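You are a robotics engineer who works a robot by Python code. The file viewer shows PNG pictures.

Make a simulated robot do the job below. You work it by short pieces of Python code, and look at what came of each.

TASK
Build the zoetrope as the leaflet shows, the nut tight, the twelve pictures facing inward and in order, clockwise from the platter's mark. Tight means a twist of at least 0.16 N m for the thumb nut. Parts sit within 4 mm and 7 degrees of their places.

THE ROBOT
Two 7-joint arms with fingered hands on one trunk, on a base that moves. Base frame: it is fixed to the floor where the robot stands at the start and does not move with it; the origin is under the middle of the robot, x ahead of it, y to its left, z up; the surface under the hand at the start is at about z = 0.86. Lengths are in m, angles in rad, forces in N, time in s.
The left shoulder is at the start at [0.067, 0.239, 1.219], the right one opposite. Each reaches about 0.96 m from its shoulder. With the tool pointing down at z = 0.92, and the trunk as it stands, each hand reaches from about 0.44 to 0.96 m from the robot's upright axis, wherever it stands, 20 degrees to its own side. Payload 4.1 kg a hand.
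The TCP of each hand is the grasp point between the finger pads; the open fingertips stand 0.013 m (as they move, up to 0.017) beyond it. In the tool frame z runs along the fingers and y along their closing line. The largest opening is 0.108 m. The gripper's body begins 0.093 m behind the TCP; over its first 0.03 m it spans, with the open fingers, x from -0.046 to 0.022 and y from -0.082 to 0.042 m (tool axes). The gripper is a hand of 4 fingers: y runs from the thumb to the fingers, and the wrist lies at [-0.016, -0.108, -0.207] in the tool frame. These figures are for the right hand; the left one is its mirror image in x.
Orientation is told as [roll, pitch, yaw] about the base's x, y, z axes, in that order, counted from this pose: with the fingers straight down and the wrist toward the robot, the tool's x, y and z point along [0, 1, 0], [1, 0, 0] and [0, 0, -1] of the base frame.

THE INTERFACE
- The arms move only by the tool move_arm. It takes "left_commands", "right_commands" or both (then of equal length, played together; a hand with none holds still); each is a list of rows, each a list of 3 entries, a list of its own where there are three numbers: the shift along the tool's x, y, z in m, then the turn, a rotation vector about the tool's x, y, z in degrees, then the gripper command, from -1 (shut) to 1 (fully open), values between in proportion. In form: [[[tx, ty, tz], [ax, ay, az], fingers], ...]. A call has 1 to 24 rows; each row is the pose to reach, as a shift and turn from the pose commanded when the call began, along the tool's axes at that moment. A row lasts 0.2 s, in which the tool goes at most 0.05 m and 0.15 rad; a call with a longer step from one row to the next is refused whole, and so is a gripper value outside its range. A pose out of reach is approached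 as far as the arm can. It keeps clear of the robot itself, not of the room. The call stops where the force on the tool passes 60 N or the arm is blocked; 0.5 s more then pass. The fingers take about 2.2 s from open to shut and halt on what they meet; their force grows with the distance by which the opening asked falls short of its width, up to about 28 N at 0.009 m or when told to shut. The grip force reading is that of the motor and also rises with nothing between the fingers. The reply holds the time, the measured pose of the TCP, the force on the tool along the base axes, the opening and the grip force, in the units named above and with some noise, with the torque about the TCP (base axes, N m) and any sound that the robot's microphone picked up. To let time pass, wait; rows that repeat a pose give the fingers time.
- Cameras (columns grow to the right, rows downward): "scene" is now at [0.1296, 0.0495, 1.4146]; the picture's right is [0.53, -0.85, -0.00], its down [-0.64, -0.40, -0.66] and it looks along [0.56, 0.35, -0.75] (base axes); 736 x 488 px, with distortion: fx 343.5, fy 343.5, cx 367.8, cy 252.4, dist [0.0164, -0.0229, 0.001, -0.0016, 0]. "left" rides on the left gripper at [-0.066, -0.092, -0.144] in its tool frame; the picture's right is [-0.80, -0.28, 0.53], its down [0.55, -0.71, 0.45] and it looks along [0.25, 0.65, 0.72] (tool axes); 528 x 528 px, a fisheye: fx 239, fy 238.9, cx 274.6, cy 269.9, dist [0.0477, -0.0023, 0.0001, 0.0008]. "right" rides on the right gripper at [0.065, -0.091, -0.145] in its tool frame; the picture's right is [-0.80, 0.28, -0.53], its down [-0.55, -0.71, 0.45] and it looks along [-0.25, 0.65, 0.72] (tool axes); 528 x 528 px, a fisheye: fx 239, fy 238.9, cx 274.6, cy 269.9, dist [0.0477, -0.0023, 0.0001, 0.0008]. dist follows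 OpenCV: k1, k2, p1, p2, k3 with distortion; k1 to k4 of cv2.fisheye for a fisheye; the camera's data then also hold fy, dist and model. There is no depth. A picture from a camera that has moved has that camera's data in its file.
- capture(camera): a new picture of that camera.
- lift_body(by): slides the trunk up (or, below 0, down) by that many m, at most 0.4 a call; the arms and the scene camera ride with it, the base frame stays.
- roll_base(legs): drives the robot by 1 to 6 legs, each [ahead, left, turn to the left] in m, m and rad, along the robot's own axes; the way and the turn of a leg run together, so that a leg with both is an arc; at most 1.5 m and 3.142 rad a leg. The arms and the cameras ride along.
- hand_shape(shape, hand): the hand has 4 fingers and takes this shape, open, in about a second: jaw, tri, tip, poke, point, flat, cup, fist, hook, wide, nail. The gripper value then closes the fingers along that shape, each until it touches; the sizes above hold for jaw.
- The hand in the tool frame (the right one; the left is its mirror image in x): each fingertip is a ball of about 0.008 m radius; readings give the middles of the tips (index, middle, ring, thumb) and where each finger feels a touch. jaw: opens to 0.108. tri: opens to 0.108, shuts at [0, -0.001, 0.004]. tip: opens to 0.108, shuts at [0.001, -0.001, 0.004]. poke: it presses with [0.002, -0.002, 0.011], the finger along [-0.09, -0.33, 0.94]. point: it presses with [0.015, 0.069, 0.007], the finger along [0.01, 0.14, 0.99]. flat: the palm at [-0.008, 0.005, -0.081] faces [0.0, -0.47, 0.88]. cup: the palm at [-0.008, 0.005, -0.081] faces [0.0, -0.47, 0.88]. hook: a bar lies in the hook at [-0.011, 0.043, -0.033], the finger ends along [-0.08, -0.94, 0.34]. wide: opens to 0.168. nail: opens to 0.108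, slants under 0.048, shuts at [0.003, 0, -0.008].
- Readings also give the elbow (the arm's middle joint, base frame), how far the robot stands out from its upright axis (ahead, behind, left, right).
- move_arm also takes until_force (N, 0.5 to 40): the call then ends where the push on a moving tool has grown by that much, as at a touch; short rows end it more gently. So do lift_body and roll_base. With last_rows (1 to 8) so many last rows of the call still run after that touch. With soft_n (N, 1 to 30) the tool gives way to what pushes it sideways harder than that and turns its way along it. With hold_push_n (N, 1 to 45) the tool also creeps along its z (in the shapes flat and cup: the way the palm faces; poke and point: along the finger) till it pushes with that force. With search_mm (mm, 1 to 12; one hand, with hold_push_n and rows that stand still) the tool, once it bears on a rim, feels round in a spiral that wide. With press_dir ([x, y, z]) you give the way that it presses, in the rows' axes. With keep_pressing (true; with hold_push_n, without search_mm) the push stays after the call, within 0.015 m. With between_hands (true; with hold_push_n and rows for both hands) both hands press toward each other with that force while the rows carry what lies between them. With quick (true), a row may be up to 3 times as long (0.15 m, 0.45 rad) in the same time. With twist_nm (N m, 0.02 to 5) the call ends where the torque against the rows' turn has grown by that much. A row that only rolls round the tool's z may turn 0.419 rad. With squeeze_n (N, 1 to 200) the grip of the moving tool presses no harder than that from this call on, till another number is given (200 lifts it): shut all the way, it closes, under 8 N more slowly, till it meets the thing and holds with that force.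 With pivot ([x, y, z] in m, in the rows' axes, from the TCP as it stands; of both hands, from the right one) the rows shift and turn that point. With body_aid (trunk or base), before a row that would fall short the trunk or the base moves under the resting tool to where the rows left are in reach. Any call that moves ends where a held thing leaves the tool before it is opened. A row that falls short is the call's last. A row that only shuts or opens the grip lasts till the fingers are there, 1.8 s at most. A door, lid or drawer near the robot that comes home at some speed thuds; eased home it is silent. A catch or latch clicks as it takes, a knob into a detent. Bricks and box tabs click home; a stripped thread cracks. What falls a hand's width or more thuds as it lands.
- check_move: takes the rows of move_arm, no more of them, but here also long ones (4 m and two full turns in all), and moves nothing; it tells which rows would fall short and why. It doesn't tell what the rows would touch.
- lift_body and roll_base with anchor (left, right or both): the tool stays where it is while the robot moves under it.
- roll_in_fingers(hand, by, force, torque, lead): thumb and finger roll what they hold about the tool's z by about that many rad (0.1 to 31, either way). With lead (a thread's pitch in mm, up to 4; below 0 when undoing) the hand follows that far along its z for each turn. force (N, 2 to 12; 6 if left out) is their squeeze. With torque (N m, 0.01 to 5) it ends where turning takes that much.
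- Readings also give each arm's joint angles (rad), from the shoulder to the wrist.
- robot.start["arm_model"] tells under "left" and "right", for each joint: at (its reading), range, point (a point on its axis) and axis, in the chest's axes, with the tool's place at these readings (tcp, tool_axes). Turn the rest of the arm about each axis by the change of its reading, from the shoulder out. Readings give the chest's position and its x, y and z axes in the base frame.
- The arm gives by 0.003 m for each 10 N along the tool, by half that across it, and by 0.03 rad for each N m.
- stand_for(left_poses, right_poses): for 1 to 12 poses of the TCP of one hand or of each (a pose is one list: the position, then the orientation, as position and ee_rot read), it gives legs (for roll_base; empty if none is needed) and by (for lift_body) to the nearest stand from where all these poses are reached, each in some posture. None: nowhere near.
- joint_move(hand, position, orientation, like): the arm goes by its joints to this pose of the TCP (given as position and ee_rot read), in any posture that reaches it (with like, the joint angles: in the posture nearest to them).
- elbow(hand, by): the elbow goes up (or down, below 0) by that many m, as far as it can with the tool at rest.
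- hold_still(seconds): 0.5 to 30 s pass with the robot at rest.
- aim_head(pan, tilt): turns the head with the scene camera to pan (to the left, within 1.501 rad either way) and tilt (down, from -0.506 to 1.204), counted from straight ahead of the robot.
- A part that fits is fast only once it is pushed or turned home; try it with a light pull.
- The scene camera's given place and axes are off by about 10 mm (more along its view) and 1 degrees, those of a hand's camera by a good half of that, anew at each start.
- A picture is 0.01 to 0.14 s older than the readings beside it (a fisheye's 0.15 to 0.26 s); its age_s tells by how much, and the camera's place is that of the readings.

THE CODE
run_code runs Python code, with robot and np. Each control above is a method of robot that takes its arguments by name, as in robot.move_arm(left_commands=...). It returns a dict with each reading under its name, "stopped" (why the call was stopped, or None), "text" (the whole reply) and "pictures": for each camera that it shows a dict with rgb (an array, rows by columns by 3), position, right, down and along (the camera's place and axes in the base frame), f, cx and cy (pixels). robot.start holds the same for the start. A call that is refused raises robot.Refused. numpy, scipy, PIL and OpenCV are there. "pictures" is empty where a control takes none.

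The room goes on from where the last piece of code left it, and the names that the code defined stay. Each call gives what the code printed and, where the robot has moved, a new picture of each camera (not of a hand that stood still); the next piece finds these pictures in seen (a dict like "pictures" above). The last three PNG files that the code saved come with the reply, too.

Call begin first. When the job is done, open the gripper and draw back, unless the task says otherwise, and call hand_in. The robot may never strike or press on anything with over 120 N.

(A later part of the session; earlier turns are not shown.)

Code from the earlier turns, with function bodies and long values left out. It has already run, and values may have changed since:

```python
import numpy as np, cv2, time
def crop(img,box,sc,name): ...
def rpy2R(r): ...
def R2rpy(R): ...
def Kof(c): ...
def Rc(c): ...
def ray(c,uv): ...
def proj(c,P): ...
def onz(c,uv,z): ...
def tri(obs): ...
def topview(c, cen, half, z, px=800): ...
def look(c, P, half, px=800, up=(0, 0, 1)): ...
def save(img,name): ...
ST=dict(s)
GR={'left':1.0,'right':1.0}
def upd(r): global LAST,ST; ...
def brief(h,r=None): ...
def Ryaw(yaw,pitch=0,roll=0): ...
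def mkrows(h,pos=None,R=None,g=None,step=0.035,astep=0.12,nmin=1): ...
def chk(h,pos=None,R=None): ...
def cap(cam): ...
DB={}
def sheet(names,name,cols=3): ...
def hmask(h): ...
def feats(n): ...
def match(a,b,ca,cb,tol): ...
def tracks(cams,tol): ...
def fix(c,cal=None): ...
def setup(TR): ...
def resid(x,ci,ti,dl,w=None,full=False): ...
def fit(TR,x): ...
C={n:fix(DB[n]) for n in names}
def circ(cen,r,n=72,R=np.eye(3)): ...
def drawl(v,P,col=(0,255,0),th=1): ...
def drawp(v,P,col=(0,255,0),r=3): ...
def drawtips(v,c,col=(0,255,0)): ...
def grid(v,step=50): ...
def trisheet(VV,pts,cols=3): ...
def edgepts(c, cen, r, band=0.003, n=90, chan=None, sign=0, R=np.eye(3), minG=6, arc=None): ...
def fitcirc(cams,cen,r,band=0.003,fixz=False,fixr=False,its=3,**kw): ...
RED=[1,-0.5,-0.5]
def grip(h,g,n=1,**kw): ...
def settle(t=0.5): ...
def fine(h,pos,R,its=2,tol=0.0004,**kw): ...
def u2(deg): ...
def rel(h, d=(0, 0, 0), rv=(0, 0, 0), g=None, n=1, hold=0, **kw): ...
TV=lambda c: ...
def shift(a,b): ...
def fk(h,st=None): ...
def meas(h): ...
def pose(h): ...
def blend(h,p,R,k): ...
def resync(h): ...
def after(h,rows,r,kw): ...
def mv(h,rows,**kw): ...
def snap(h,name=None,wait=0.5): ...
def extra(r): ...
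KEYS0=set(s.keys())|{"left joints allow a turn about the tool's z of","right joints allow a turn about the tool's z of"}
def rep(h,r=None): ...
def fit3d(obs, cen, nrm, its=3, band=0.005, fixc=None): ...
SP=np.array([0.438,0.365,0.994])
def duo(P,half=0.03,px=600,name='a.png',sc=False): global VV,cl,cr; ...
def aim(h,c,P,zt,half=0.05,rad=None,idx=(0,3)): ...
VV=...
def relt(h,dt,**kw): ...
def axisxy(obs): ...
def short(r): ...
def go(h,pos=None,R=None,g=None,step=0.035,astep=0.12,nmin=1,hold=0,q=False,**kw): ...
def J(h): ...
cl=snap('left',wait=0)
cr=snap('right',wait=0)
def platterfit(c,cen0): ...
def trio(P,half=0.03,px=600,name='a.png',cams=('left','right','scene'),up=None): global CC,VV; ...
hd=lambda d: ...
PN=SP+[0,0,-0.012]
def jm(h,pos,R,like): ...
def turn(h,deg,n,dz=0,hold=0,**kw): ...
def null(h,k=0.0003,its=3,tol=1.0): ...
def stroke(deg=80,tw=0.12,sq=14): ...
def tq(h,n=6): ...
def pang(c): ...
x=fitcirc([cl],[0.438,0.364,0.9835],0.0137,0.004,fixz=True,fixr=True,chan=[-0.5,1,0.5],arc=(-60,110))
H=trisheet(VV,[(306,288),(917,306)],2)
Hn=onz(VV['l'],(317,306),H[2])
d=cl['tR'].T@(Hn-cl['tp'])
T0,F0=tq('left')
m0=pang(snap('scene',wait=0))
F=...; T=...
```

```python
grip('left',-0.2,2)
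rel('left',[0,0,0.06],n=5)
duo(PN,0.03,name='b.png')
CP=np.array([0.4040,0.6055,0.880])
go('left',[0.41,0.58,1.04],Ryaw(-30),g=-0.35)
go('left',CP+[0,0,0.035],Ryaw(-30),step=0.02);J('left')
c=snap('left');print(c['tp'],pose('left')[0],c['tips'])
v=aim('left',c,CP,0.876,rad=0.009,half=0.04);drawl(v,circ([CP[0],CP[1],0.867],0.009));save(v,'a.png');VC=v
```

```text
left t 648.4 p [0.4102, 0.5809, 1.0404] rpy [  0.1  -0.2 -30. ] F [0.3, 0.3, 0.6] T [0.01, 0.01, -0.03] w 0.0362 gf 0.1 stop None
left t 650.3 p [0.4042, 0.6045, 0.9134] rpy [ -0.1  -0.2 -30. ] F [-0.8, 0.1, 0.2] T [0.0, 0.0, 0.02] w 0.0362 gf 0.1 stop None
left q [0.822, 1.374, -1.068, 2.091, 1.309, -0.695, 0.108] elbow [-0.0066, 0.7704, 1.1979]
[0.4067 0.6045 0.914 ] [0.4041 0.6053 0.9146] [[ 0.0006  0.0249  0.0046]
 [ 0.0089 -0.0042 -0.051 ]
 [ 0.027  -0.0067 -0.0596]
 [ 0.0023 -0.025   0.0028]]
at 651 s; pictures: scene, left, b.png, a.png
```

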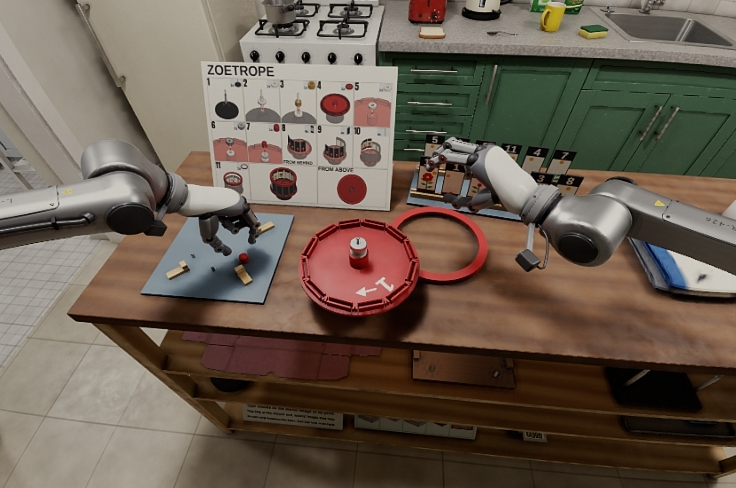

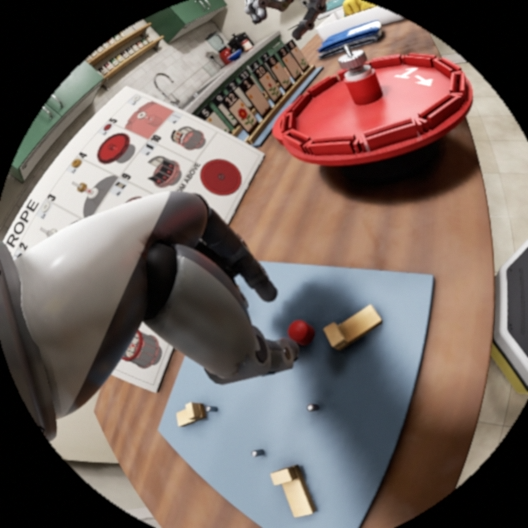

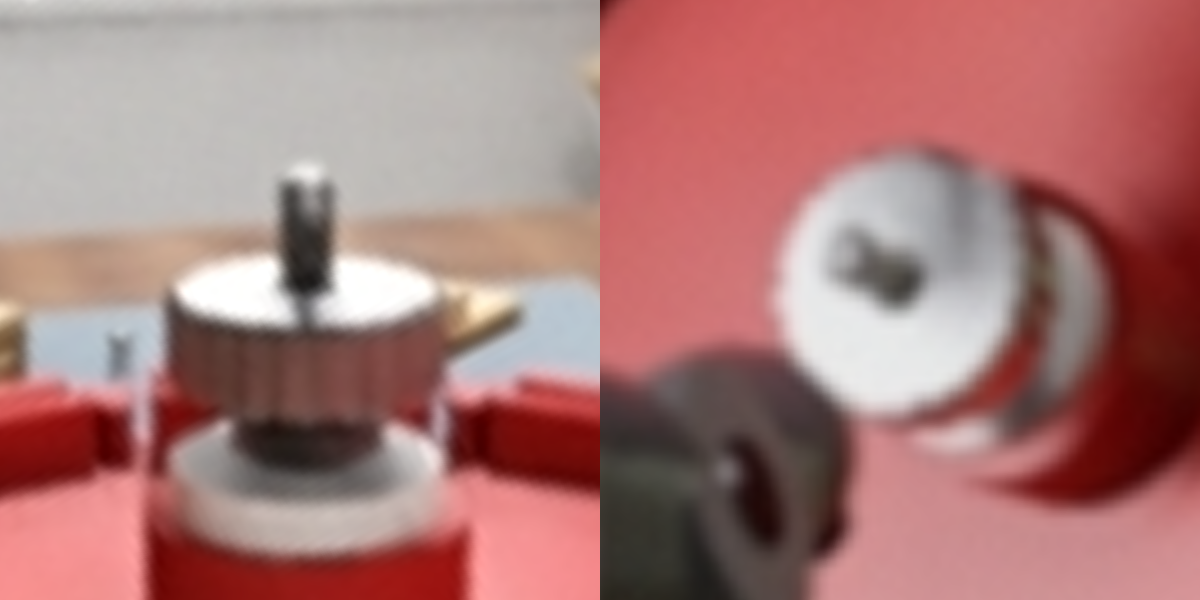

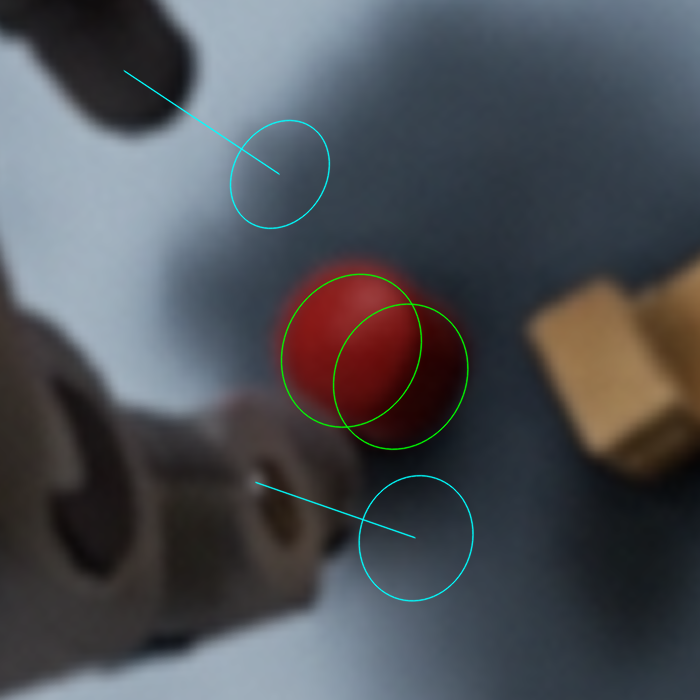

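```python
relt('left',[-0.0003,-0.0012,0])
p,R=pose('left');go('left',[p[0],p[1],0.8812],step=0.006,until_force=4)
grip('left',-1,3,squeeze_n=12);rep('left')
rel('left',[0,0,0.03],n=6,hold=1);rep('left')
go('left',[0.41,0.58,1.04],Ryaw(-20),step=0.025)
go('left',[0.4385,0.3635,1.035],Ryaw(-5),step=0.025)
go('left',[0.4385,0.3635,1.015],Ryaw(-5),step=0.008);rep('left')
duo(SP+[0,0,0.004],0.025)
```

```text
left t 652.7 p [0.4056, 0.6072, 0.8817] rpy [ -0.1  -0.2 -30. ] F [-0.7, 0.5, 0.7] T [0.02, 0.0, 0.01] w 0.0364 gf 0.0 stop None
left t 653.8 p [0.4057, 0.606, 0.8815] rpy [  0.1  -0.2 -30. ] F [-1.1, 0.0, 3.1] T [0.04, 0.07, -0.01] w 0.0162 gf 0.1 stop None
   left_mean force : [0.25, -0.27, 1.14]
   left_touch : [None, None, None, [-0.003, -0.0223, 0.013]]
   tips [[-0.0004, 0.0164, 0.004], [0.0089, -0.0042, -0.051], [0.027, -0.0067, -0.0596], [0.001, -0.018, 0.004]]
left t 655.4 p [0.4046, 0.6058, 0.9103] rpy [  0.1  -0.2 -30. ] F [-0.4, 0.7, -0.3] T [0.04, 0.01, 0.05] w 0.013 gf 5.5 stop None
   left_touch : [[-0.0024, 0.0078, 0.0027], None, None, [-0.0016, -0.009, 0.0016]]
   tips [[-0.0009, 0.014, 0.0043], [0.0093, -0.0028, -0.0618], [0.027, -0.0059, -0.0695], [-0.0001, -0.0153, 0.0025]]
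left t 657.1 p [0.4116, 0.5816, 1.0392] rpy [  0.    0.2 -20.2] F [-1.2, 0.7, 0.3] T [0.02, -0.02, 0.01] w 0.0132 gf 5.6 stop None
left t 659.9 p [0.4393, 0.3632, 1.0342] rpy [ 0.1  0.1 -5.4] F [0.4, -0.8, 0.0] T [0.05, 0.02, 0.0] w 0.0114 gf 5.4 stop None
left t 660.9 p [0.4397, 0.3628, 1.0144] rpy [ 0.1  0.1 -5.4] F [-0.1, -0.3, -0.5] T [0.0, 0.01, -0.04] w 0.0114 gf 5.9 stop None
left t 660.9 p [0.4397, 0.3628, 1.0144] rpy [ 0.1  0.1 -5.4] F [-0.1, -0.3, -0.5] T [0.0, 0.01, -0.04] w 0.0114 gf 5.9 stop None
   left_touch : [[-0.003, 0.0073, 0.0022], None, None, [-0.0024, -0.0094, 0.0027]]
   tips [[-0.0007, 0.0116, 0.0045], [0.0093, -0.0022, -0.0631], [0.0273, -0.0037, -0.0702], [-0.0001, -0.0153, 0.0025]]
at 661 s; pictures: scene, left, a.png
```

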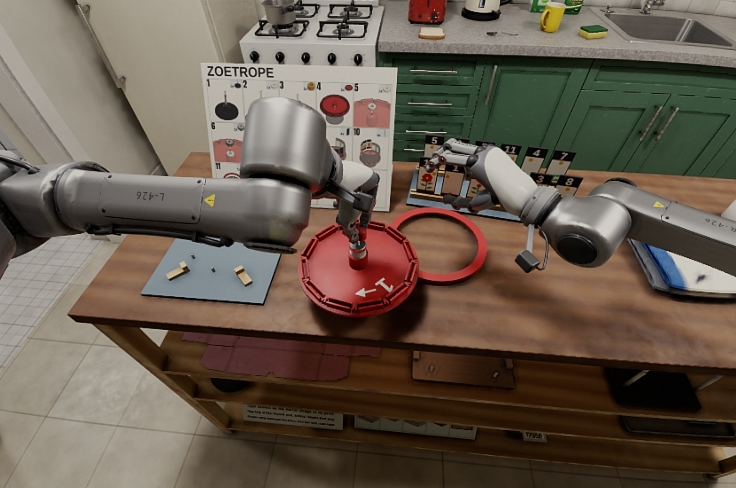

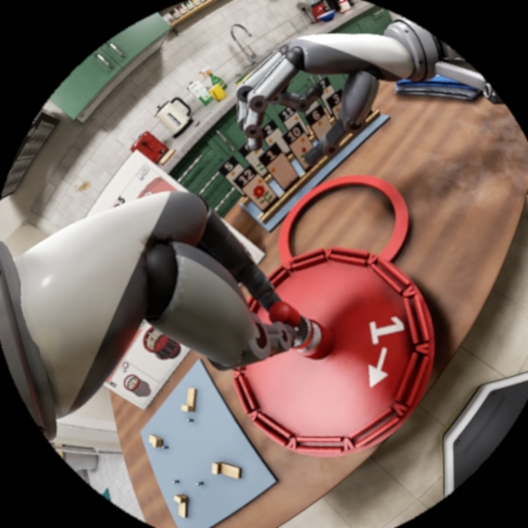

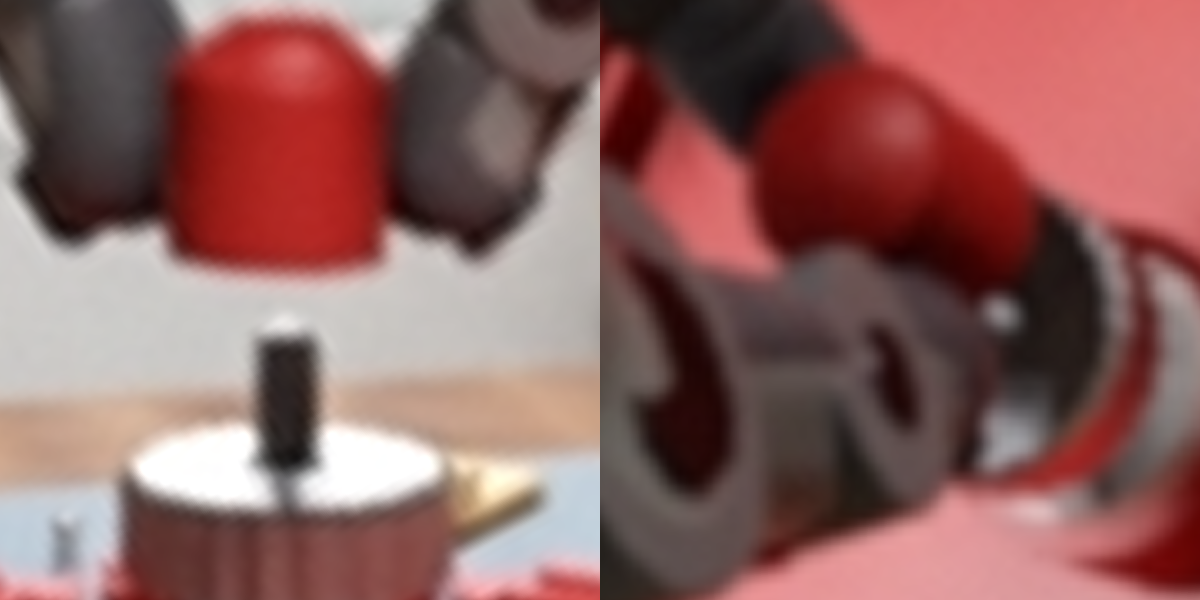

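```python
def overlay(items,P,half=0.03,px=700,name='a.png',cams=None):
    out=[]
    for c in cams:
        v=look(c,P,half,px) if c['down'][2]<-0.6 or c['hand']=='scene' else look(c,P,half,px,up=-c['down'])
        for L_,col in items: drawl(v,L_,col)
        out.append(v['rgb'])
    sheet(out,name,len(out))
G=(0,255,0);CY=(0,255,255)
hub=fitcirc([cl],[0.438,0.3635,0.9835],0.0137,0.003,fixz=True,fixr=True,chan=[0,0.5,0.5],sign=1,arc=(-150,-60))
a=axisxy([(VV['r'],(288,400)),(cl,proj(cl,hub[:3]))]);b=axisxy([(VV['r'],(277,200)),(VV['l'],(900-600,193))]);print(a,b,a-b)
overlay([(circ([*a,0.9835],0.0137),G),(circ([*a,0.9735],0.0137),G),(circ([*a,0.960],0.017),G),(circ([*a,0.9655],0.014),G),(circ([*b,1.0015],0.009),CY),(circ([*b,1.016],0.009),CY)],SP,0.035,800,cams=[cr,cl])
```

```text
circ [0.4351 0.3626 0.9835 0.0137] n 87 med 0.08
[0.4371 0.3638] [0.4367 0.3558] [0.0004 0.0079]
at 661 s; pictures: a.png
```

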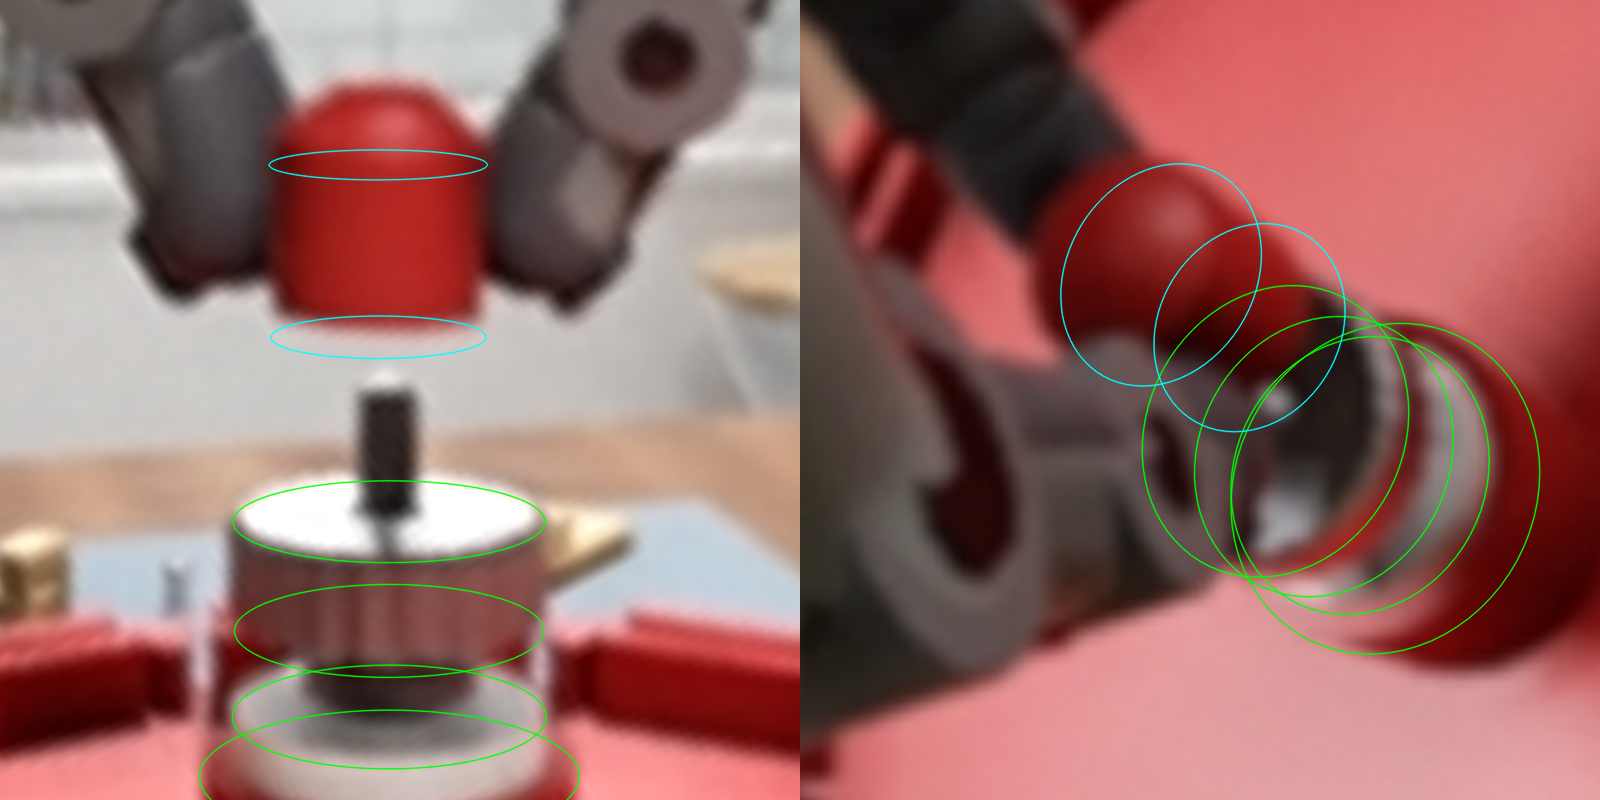

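```python
rel('left',[*(a-b),-0.003],n=3);rep('left')
duo(SP+[0,0,0.004],0.025)
```

```text
left t 662.2 p [0.44, 0.3707, 1.0127] rpy [ 0.1  0.1 -5.4] F [0.4, -0.2, 0.5] T [0.0, 0.0, -0.01] w 0.0114 gf 5.7 stop None
   left_touch : [[-0.0028, 0.0074, 0.0034], None, None, [-0.0016, -0.0091, 0.0015]]
   tips [[-0.0007, 0.0116, 0.0045], [0.0093, -0.0022, -0.0631], [0.0273, -0.0037, -0.0702], [-0.0001, -0.0153, 0.0025]]
at 663 s; pictures: scene, left, a.png
```

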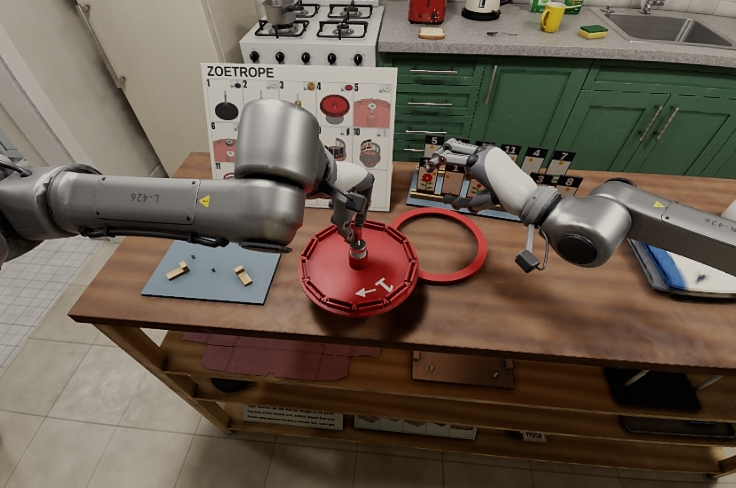

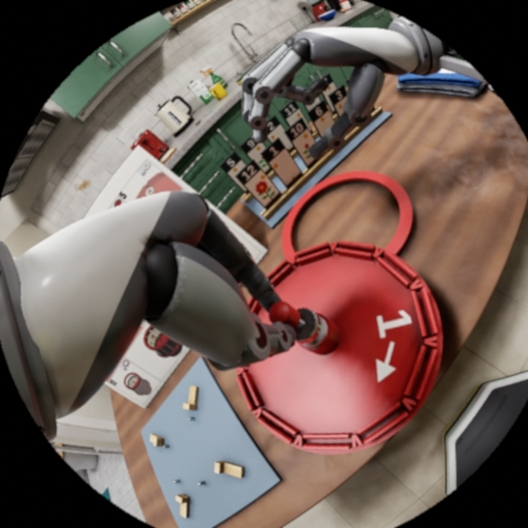

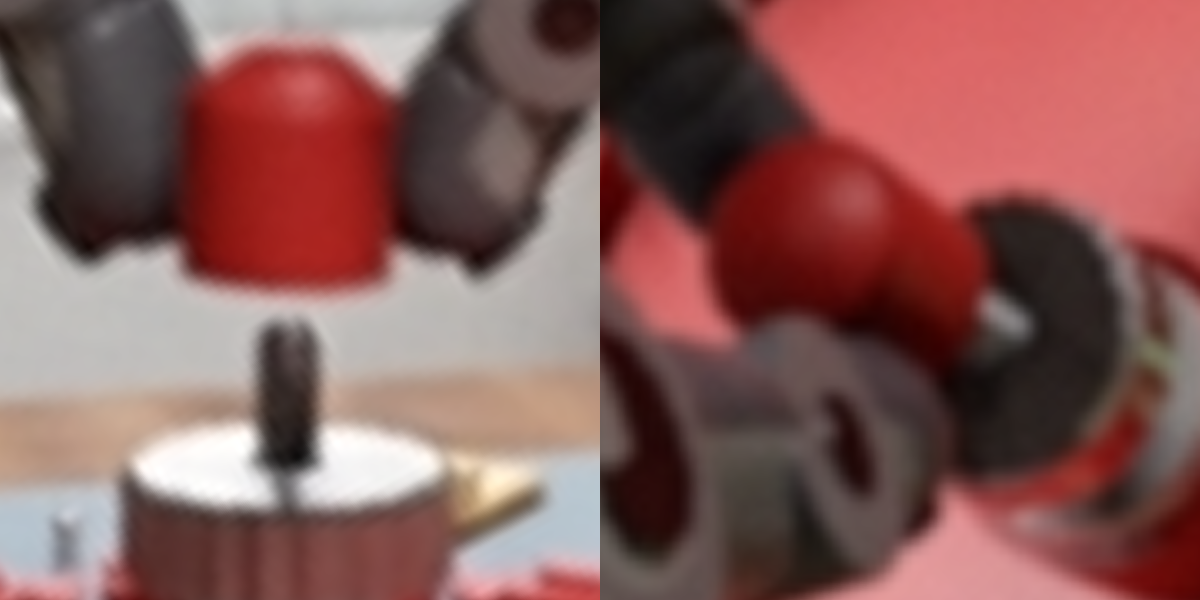

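```python
a=axisxy([(VV['r'],(288,400)),(VV['l'],(1002-600,340))]);b=axisxy([(VV['r'],(288,250)),(VV['l'],(893-600,286))]);b2=axisxy([(VV['r'],(290,100)),(VV['l'],(806-600,235))]);print(a-b,a-b2)
rel('left',[*((a-b)*0.5+(a-b2)*0.5),0],n=1)
r=rel('left',[0,0,-0.017],n=12,until_force=3.5);rep('left')
duo(SP+[0,0,-0.002],0.025)
```

```text
[ 0.     -0.0009] [-0.0001 -0.001 ]
left t 666.1 p [0.4384, 0.371, 0.9969] rpy [ 0.1  0.2 -4.9] F [0.7, -0.2, 1.0] T [0.0, 0.0, 0.02] w 0.0115 gf 5.9 stop None
   left_touch : [[-0.0029, 0.0071, 0.003], None, None, [-0.0022, -0.0093, 0.0024]]
   tips [[-0.0007, 0.0116, 0.0045], [0.0093, -0.0022, -0.0631], [0.0273, -0.0037, -0.0702], [-0.0001, -0.0153, 0.0025]]
at 667 s; pictures: scene, left, a.png
```

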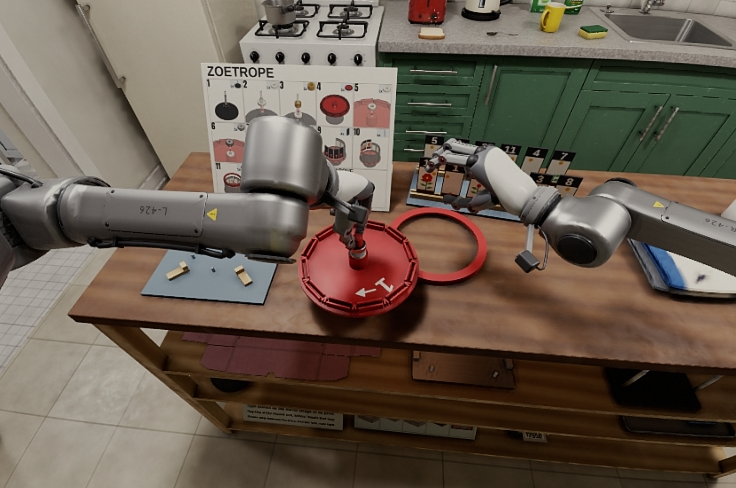

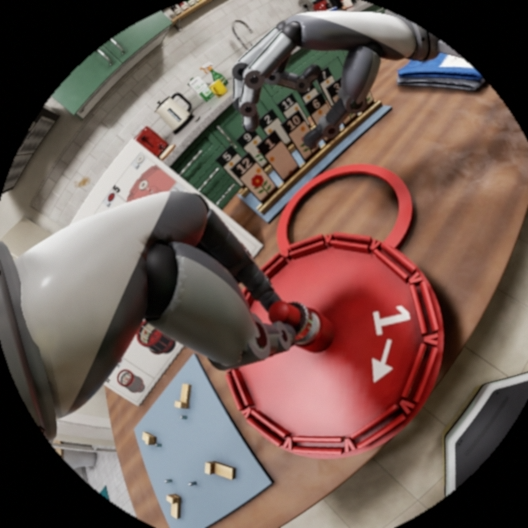

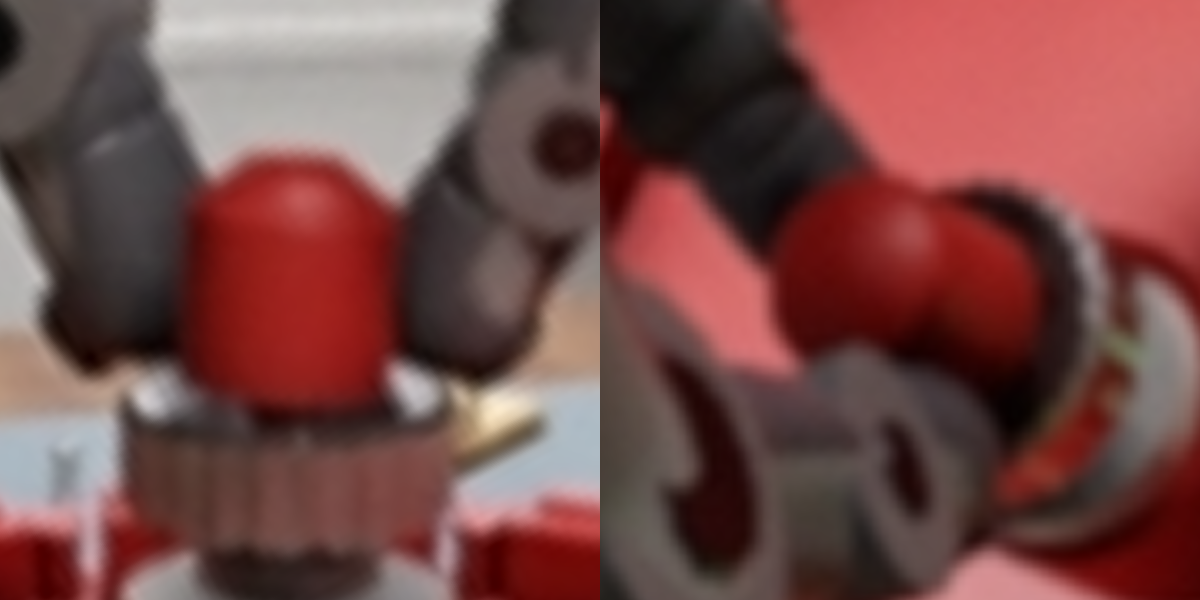

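```python
r=grip('left',-1,8,hold_push_n=5);rep('left')
grip('left',-0.35,2);rel('left',[0,0,0.04],n=4)
duo(SP+[0,0,-0.005],0.025)
```

```text
left t 668.4 p [0.4404, 0.3709, 0.9938] rpy [ 0.2 -0.1 -4.9] F [0.9, 2.1, 4.7] T [0.02, -0.04, -0.01] w 0.0123 gf 11.9 stop None
   left_mean force : [0.48, 1.08, 4.35]
   left_touch : [[-0.0034, 0.0077, 0.0046], None, None, [-0.0032, -0.0069, 0.0023]]
   tips [[-0.0018, 0.0103, 0.0044], [0.0082, -0.0032, -0.0643], [0.0271, -0.0046, -0.0706], [0.0004, -0.0138, 0.0017]]
at 672 s; pictures: scene, left, a.png
```

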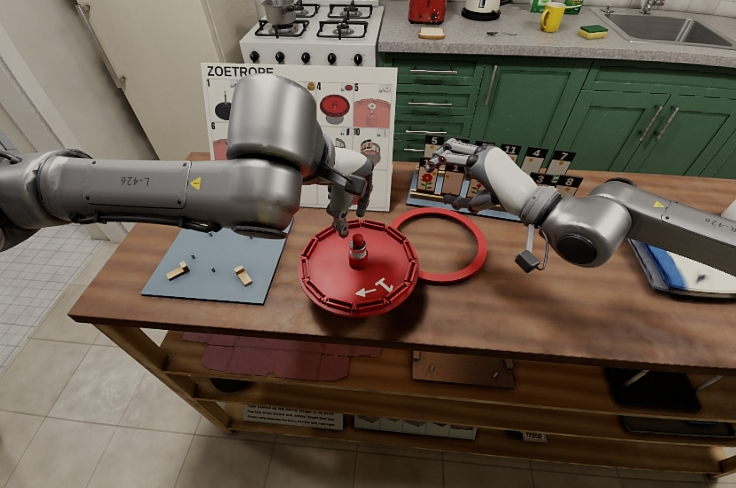

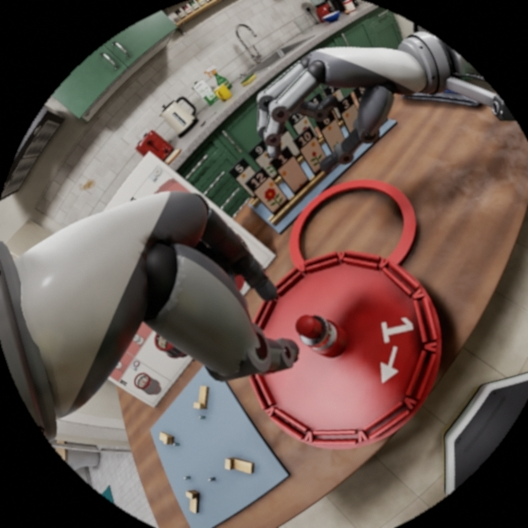

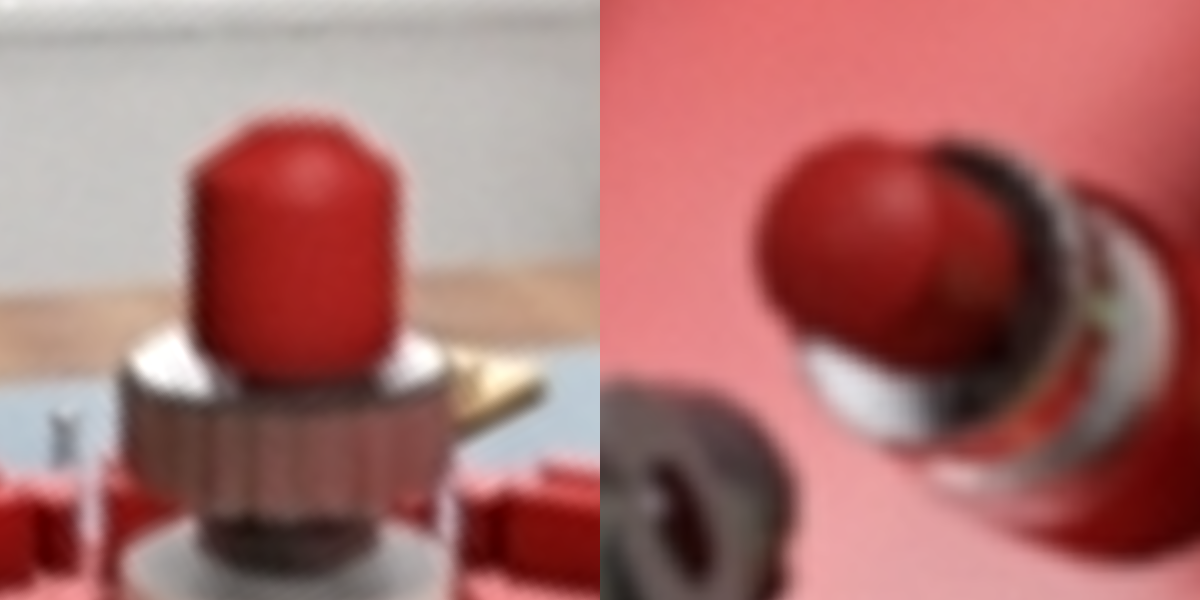

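```python
go('left',[0.38,0.60,1.10],Ryaw(-10));r=upd(robot.elbow(hand='left',by=-0.12));J('left')
go('right',[0.60,0.12,1.09],Ryaw(45,-25));J('right')
grip('right',-0.4,2)
for n,p,R in [('K1',[0.72,0.00,1.02],Ryaw(10)),('K2',[0.72,0.14,1.02],Ryaw(10)),('K3',[0.70,0.26,1.02],Ryaw(10)),('K4',[0.82,0.20,1.04],Ryaw(10)),('K5',[0.84,0.02,1.04],Ryaw(10))]:
    go('right',p,R);J('right');snap('right',n);C[n]=fix(DB[n])
sheet([C[n]['rgb'] for n in ['K1','K2','K3','K4','K5']],'a.png',3)
```

```text
left t 674.8 p [0.3783, 0.6019, 1.0974] rpy [ -0.4   0.  -10. ] F [0.5, 0.9, -1.2] T [0.01, 0.02, -0.01] w 0.0329 gf 0.1 stop None
left q [0.667, 1.321, -0.33, 2.293, 1.337, -1.335, 0.548] elbow [-0.0153, 0.7729, 1.1789]
right t 677.8 p [0.6006, 0.1209, 1.0886] rpy [  0.2 -25.   44.9] F [0.5, -0.5, 0.2] T [0.0, -0.03, 0.01] w 0.0498 gf 0.0 stop None
right q [0.815, 1.339, -0.614, 2.016, -2.032, 0.74, -2.625] elbow [0.3597, -0.3349, 1.2046]
right t 681.2 p [0.7213, -0.0009, 1.0189] rpy [0.4 0.  9.7] F [-0.1, -0.3, -0.4] T [0.01, -0.01, 0.02] w 0.0312 gf 0.1 stop None
right q [0.976, 1.225, -0.752, 1.531, -2.04, 1.197, -2.489] elbow [0.3977, -0.292, 1.2038]
right t 683.2 p [0.7204, 0.1419, 1.0219] rpy [-0.1 -0.1  9.9] F [0.1, -0.2, -0.4] T [-0.02, -0.04, -0.04] w 0.0312 gf 0.1 stop None
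right q [1.164, 0.948, -0.852, 1.457, -2.199, 1.337, -2.313] elbow [0.455, -0.1852, 1.1952]
right t 685.1 p [0.701, 0.2611, 1.0192] rpy [-0.1 -0.1  9.9] F [-0.1, -0.2, 0.3] T [0.02, 0.0, -0.02] w 0.0312 gf 0.1 stop None
right q [1.288, 0.707, -0.916, 1.346, -2.292, 1.414, -2.19] elbow [0.4786, -0.087, 1.1919]
right t 686.9 p [0.819, 0.1994, 1.0398] rpy [ 0.   0.2 10. ] F [0.3, -0.3, 0.3] T [0.0, -0.03, 0.01] w 0.0312 gf 0.0 stop None
right q [1.342, 0.691, -0.85, 0.885, -2.199, 1.225, -2.588] elbow [0.4813, -0.0735, 1.2115]
right t 689.4 p [0.841, 0.0186, 1.0397] rpy [ 0.1 -0.1  9.9] F [0.9, 0.1, -0.1] T [-0.01, -0.01, -0.03] w 0.0312 gf 0.0 stop None
right q [1.196, 0.974, -0.777, 0.942, -2.026, 1.154, -2.836] elbow [0.4547, -0.192, 1.1995]
at 690 s; pictures: scene, right, left, a.png
```

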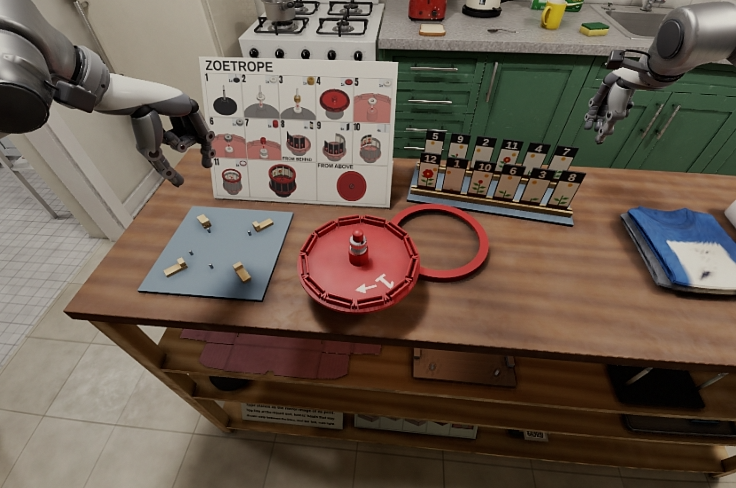

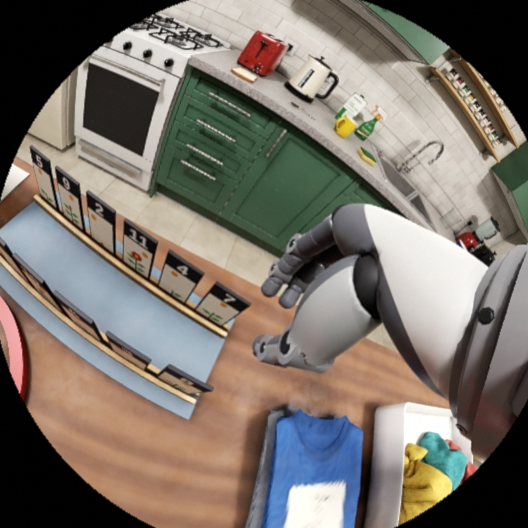

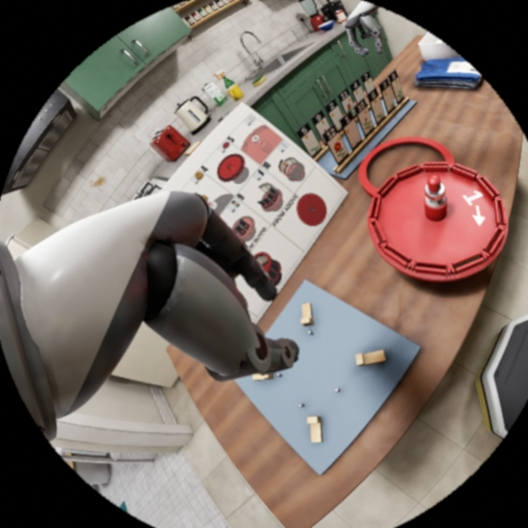

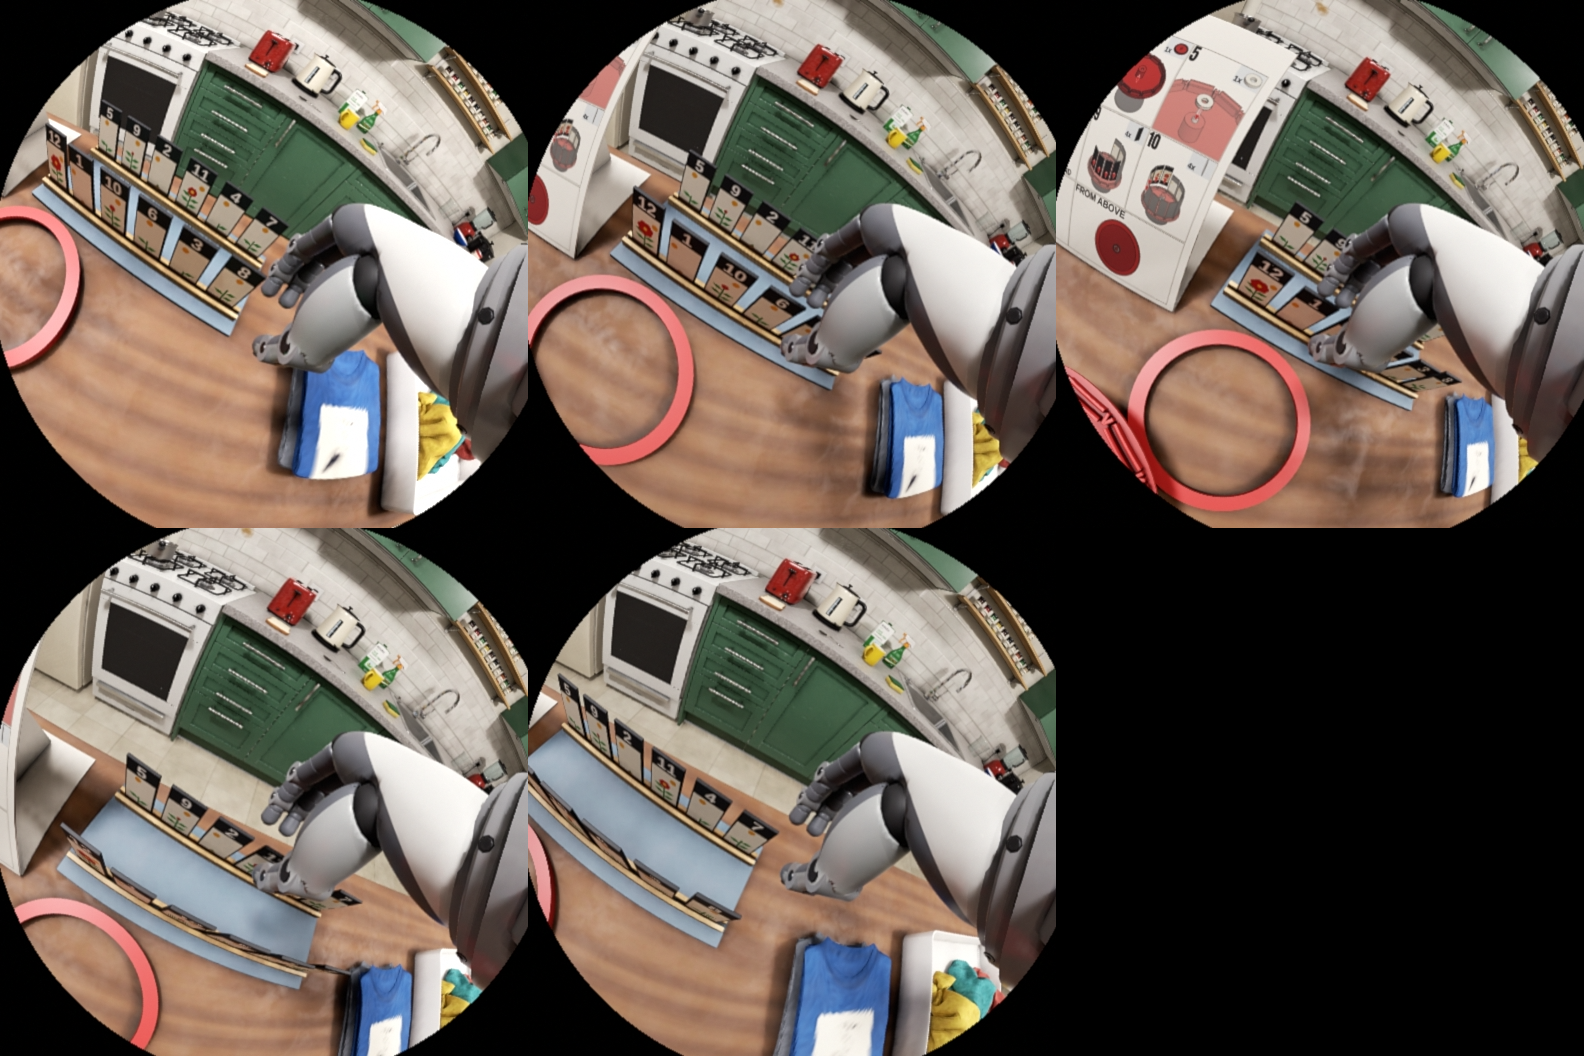

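```python
VV={'a':look(C['K2'],[0.745,0.31,0.91],0.07,600),'b':look(C['K3'],[0.745,0.31,0.91],0.07,600),'c':look(C['R7'],[0.745,0.31,0.91],0.07,600),
'd':look(C['K1'],[0.79,0.05,0.91],0.07,600),'e':look(C['R1'],[0.79,0.05,0.91],0.07,600),'f':look(C['K5'],[0.79,0.05,0.91],0.07,600)}
sheet([v['rgb'] for v in VV.values()],'a.png',3)
```

```text
at 690 s; pictures: a.png
```

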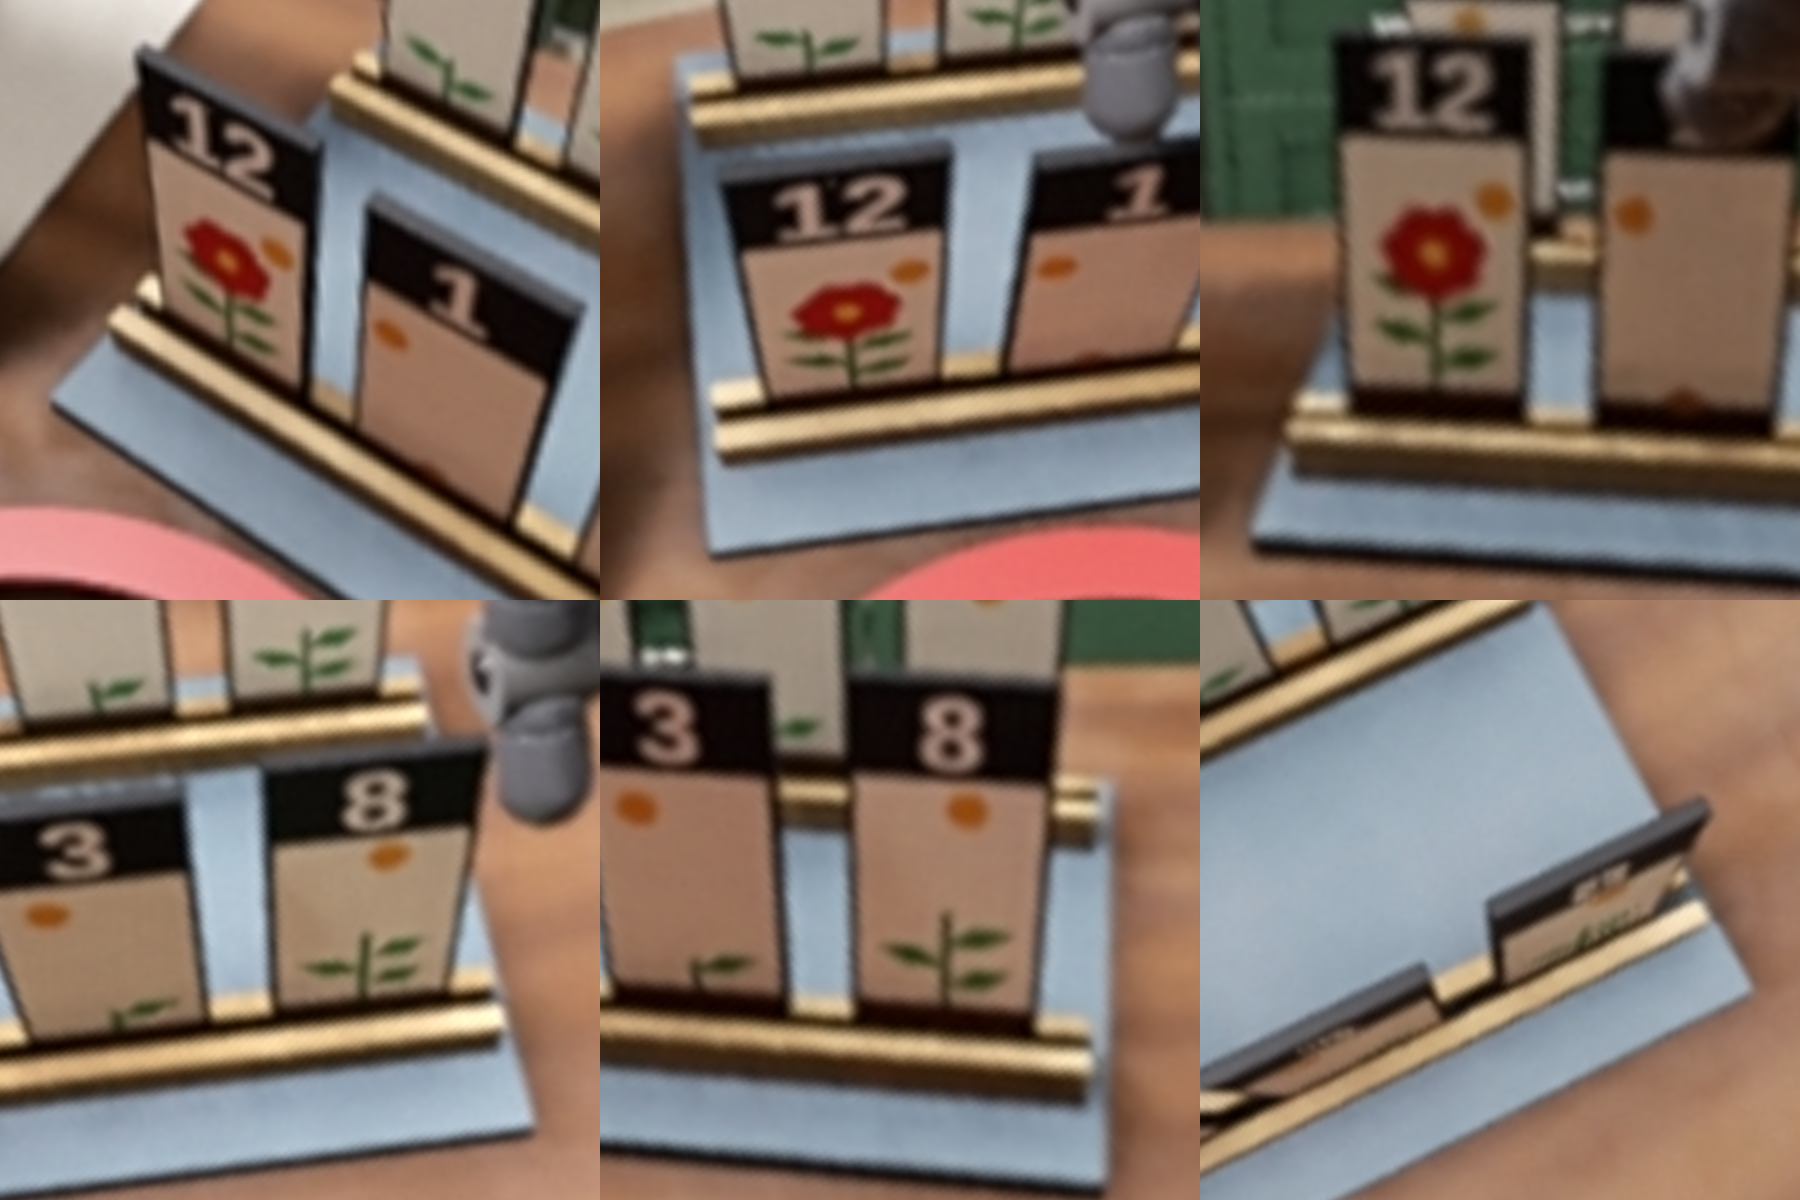

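```python
print('12 TL');a=trisheet(VV,[(137,60),(722,184),(1333,42)])
print('12 TR');b=trisheet(VV,[(314,158),(949,158),(1535,43)]);print(np.linalg.norm(a-b))
print('12 TR back');trisheet(VV,[(323,144),(950,141)])
print('12 band L');trisheet(VV,[(149,142),(742,251),(1343,138)])
print('12 band R');trisheet(VV,[(305,228),(940,230),(1524,141)])
print('12 flower');trisheet(VV,[(226,261),(847,311),(1433,253)])
print('12 pic bottom L');trisheet(VV,[(163,303),(773,401),(1353,383)])
print('mat L');trisheet(VV,[(51,399),(709,551),(1252,536)])
print('rail L');trisheet(VV,[(108,318),(714,430),(1286,424)])
print('8 TL');a=trisheet(VV,[(259,771),(848,679),(1489,918)])
print('8 TR');b=trisheet(VV,[(486,749),(1063,686),(1712,817)]);print(np.linalg.norm(a-b))
print('mat R');trisheet(VV,[(536,1128),(1106,1184),(1753,991)])
print('rail R');trisheet(VV,[(503,1020),(1092,1064),(1706,916)])
print('back rail R');trisheet(VV,[(429,718),(1097,812)])
```

```text
12 TL
[0.7322 0.343  0.9745] [[-1.2, 0.5], [-2.1, -0.7], [2.3, 0.2]]
12 TR
[0.738  0.3002 0.9757] [[-3.0, -3.1], [2.7, -1.5], [0.8, 2.8]]
0.043147822451764496
12 TR back
[0.7416 0.3005 0.9756] [[0.1, -0.2], [0.0, 0.2]]
12 band L
[0.7311 0.3413 0.9528] [[-1.4, -1.7], [-0.6, 0.3], [2.3, 1.1]]
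12 band R
[0.7366 0.3016 0.9537] [[-4.4, -2.0], [0.8, -2.6], [3.1, 2.7]]
12 flower
[0.7328 0.3216 0.9264] [[-1.9, -0.1], [-1.4, -1.0], [2.8, 0.7]]
12 pic bottom L
[0.7277 0.3406 0.8931] [[-1.3, 5.8], [-2.9, -4.3], [0.7, -1.4]]
mat L
[0.6991 0.3562 0.8659] [[-2.0, -0.4], [0.4, -1.6], [1.3, 1.2]]
rail L
[0.7219 0.3551 0.8826] [[2.1, -5.3], [-1.1, 6.4], [3.0, 0.2]]
8 TL
[0.7751 0.0569 0.9767] [[2.0, -4.4], [-1.2, 2.6], [-0.6, 2.1]]
8 TR
[0.7797 0.0143 0.979 ] [[5.1, -6.6], [-1.4, 3.6], [-3.3, 4.1]]
0.04288805599356113
mat R
[ 0.753  -0.0084  0.8684] [[0.4, -4.0], [0.6, 2.2], [-0.5, 2.3]]
rail R
[ 0.7742 -0.      0.8838] [[1.3, -3.4], [-0.7, 2.1], [-0.5, 1.7]]
back rail R
[0.8663 0.015  0.8881] [[0.9, -0.7], [-1.0, 0.6]]
at 690 s; pictures: none, as the robot has not moved
```

```python
go('right',[0.66,0.15,1.08],Ryaw(10))
PC=np.array([0.4385,0.3635,0.9335])
grip('right',0.0,1)
go('right',[PC[0],PC[1],1.08],Ryaw(0));J('right')
go('right',[PC[0],PC[1],1.03],Ryaw(0),step=0.015)
c=snap('right','Q1');C['Q1']=c
x=fitcirc([c],[PC[0],PC[1],0.9315],0.108,0.005,chan=RED,sign=-1,fixz=True)
sheet([topview(c,PC,0.115,0.947,900),topview(c,PC+0.096*u2(145),0.035,0.947,900)],'a.png',2);print(c['position'])
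```

```text
right t 691.9 p [0.6585, 0.1493, 1.0778] rpy [-0.1 -0.1  9.9] F [-0.9, -0.3, 0.6] T [0.0, 0.0, 0.0] w 0.0312 gf 0.2 stop None
right t 695.3 p [0.4372, 0.3634, 1.0803] rpy [-0.2 -0.2  0.2] F [-0.3, -0.3, 0.8] T [0.01, 0.0, -0.02] w 0.053 gf 0.1 stop None
right q [1.766, 0.503, -1.307, 1.754, -1.95, 1.742, -1.265] elbow [0.4561, 0.0428, 1.3331]
right t 697.2 p [0.4369, 0.3642, 1.0298] rpy [-0.2 -0.2  0.2] F [-0.4, 0.3, 0.0] T [0.01, -0.01, -0.02] w 0.053 gf 0.0 stop None
circ [0.4387 0.3653 0.9315 0.109 ] n 51 med 0.33
[0.3442 0.4287 1.1775]
at 698 s; pictures: scene, right, a.png
```

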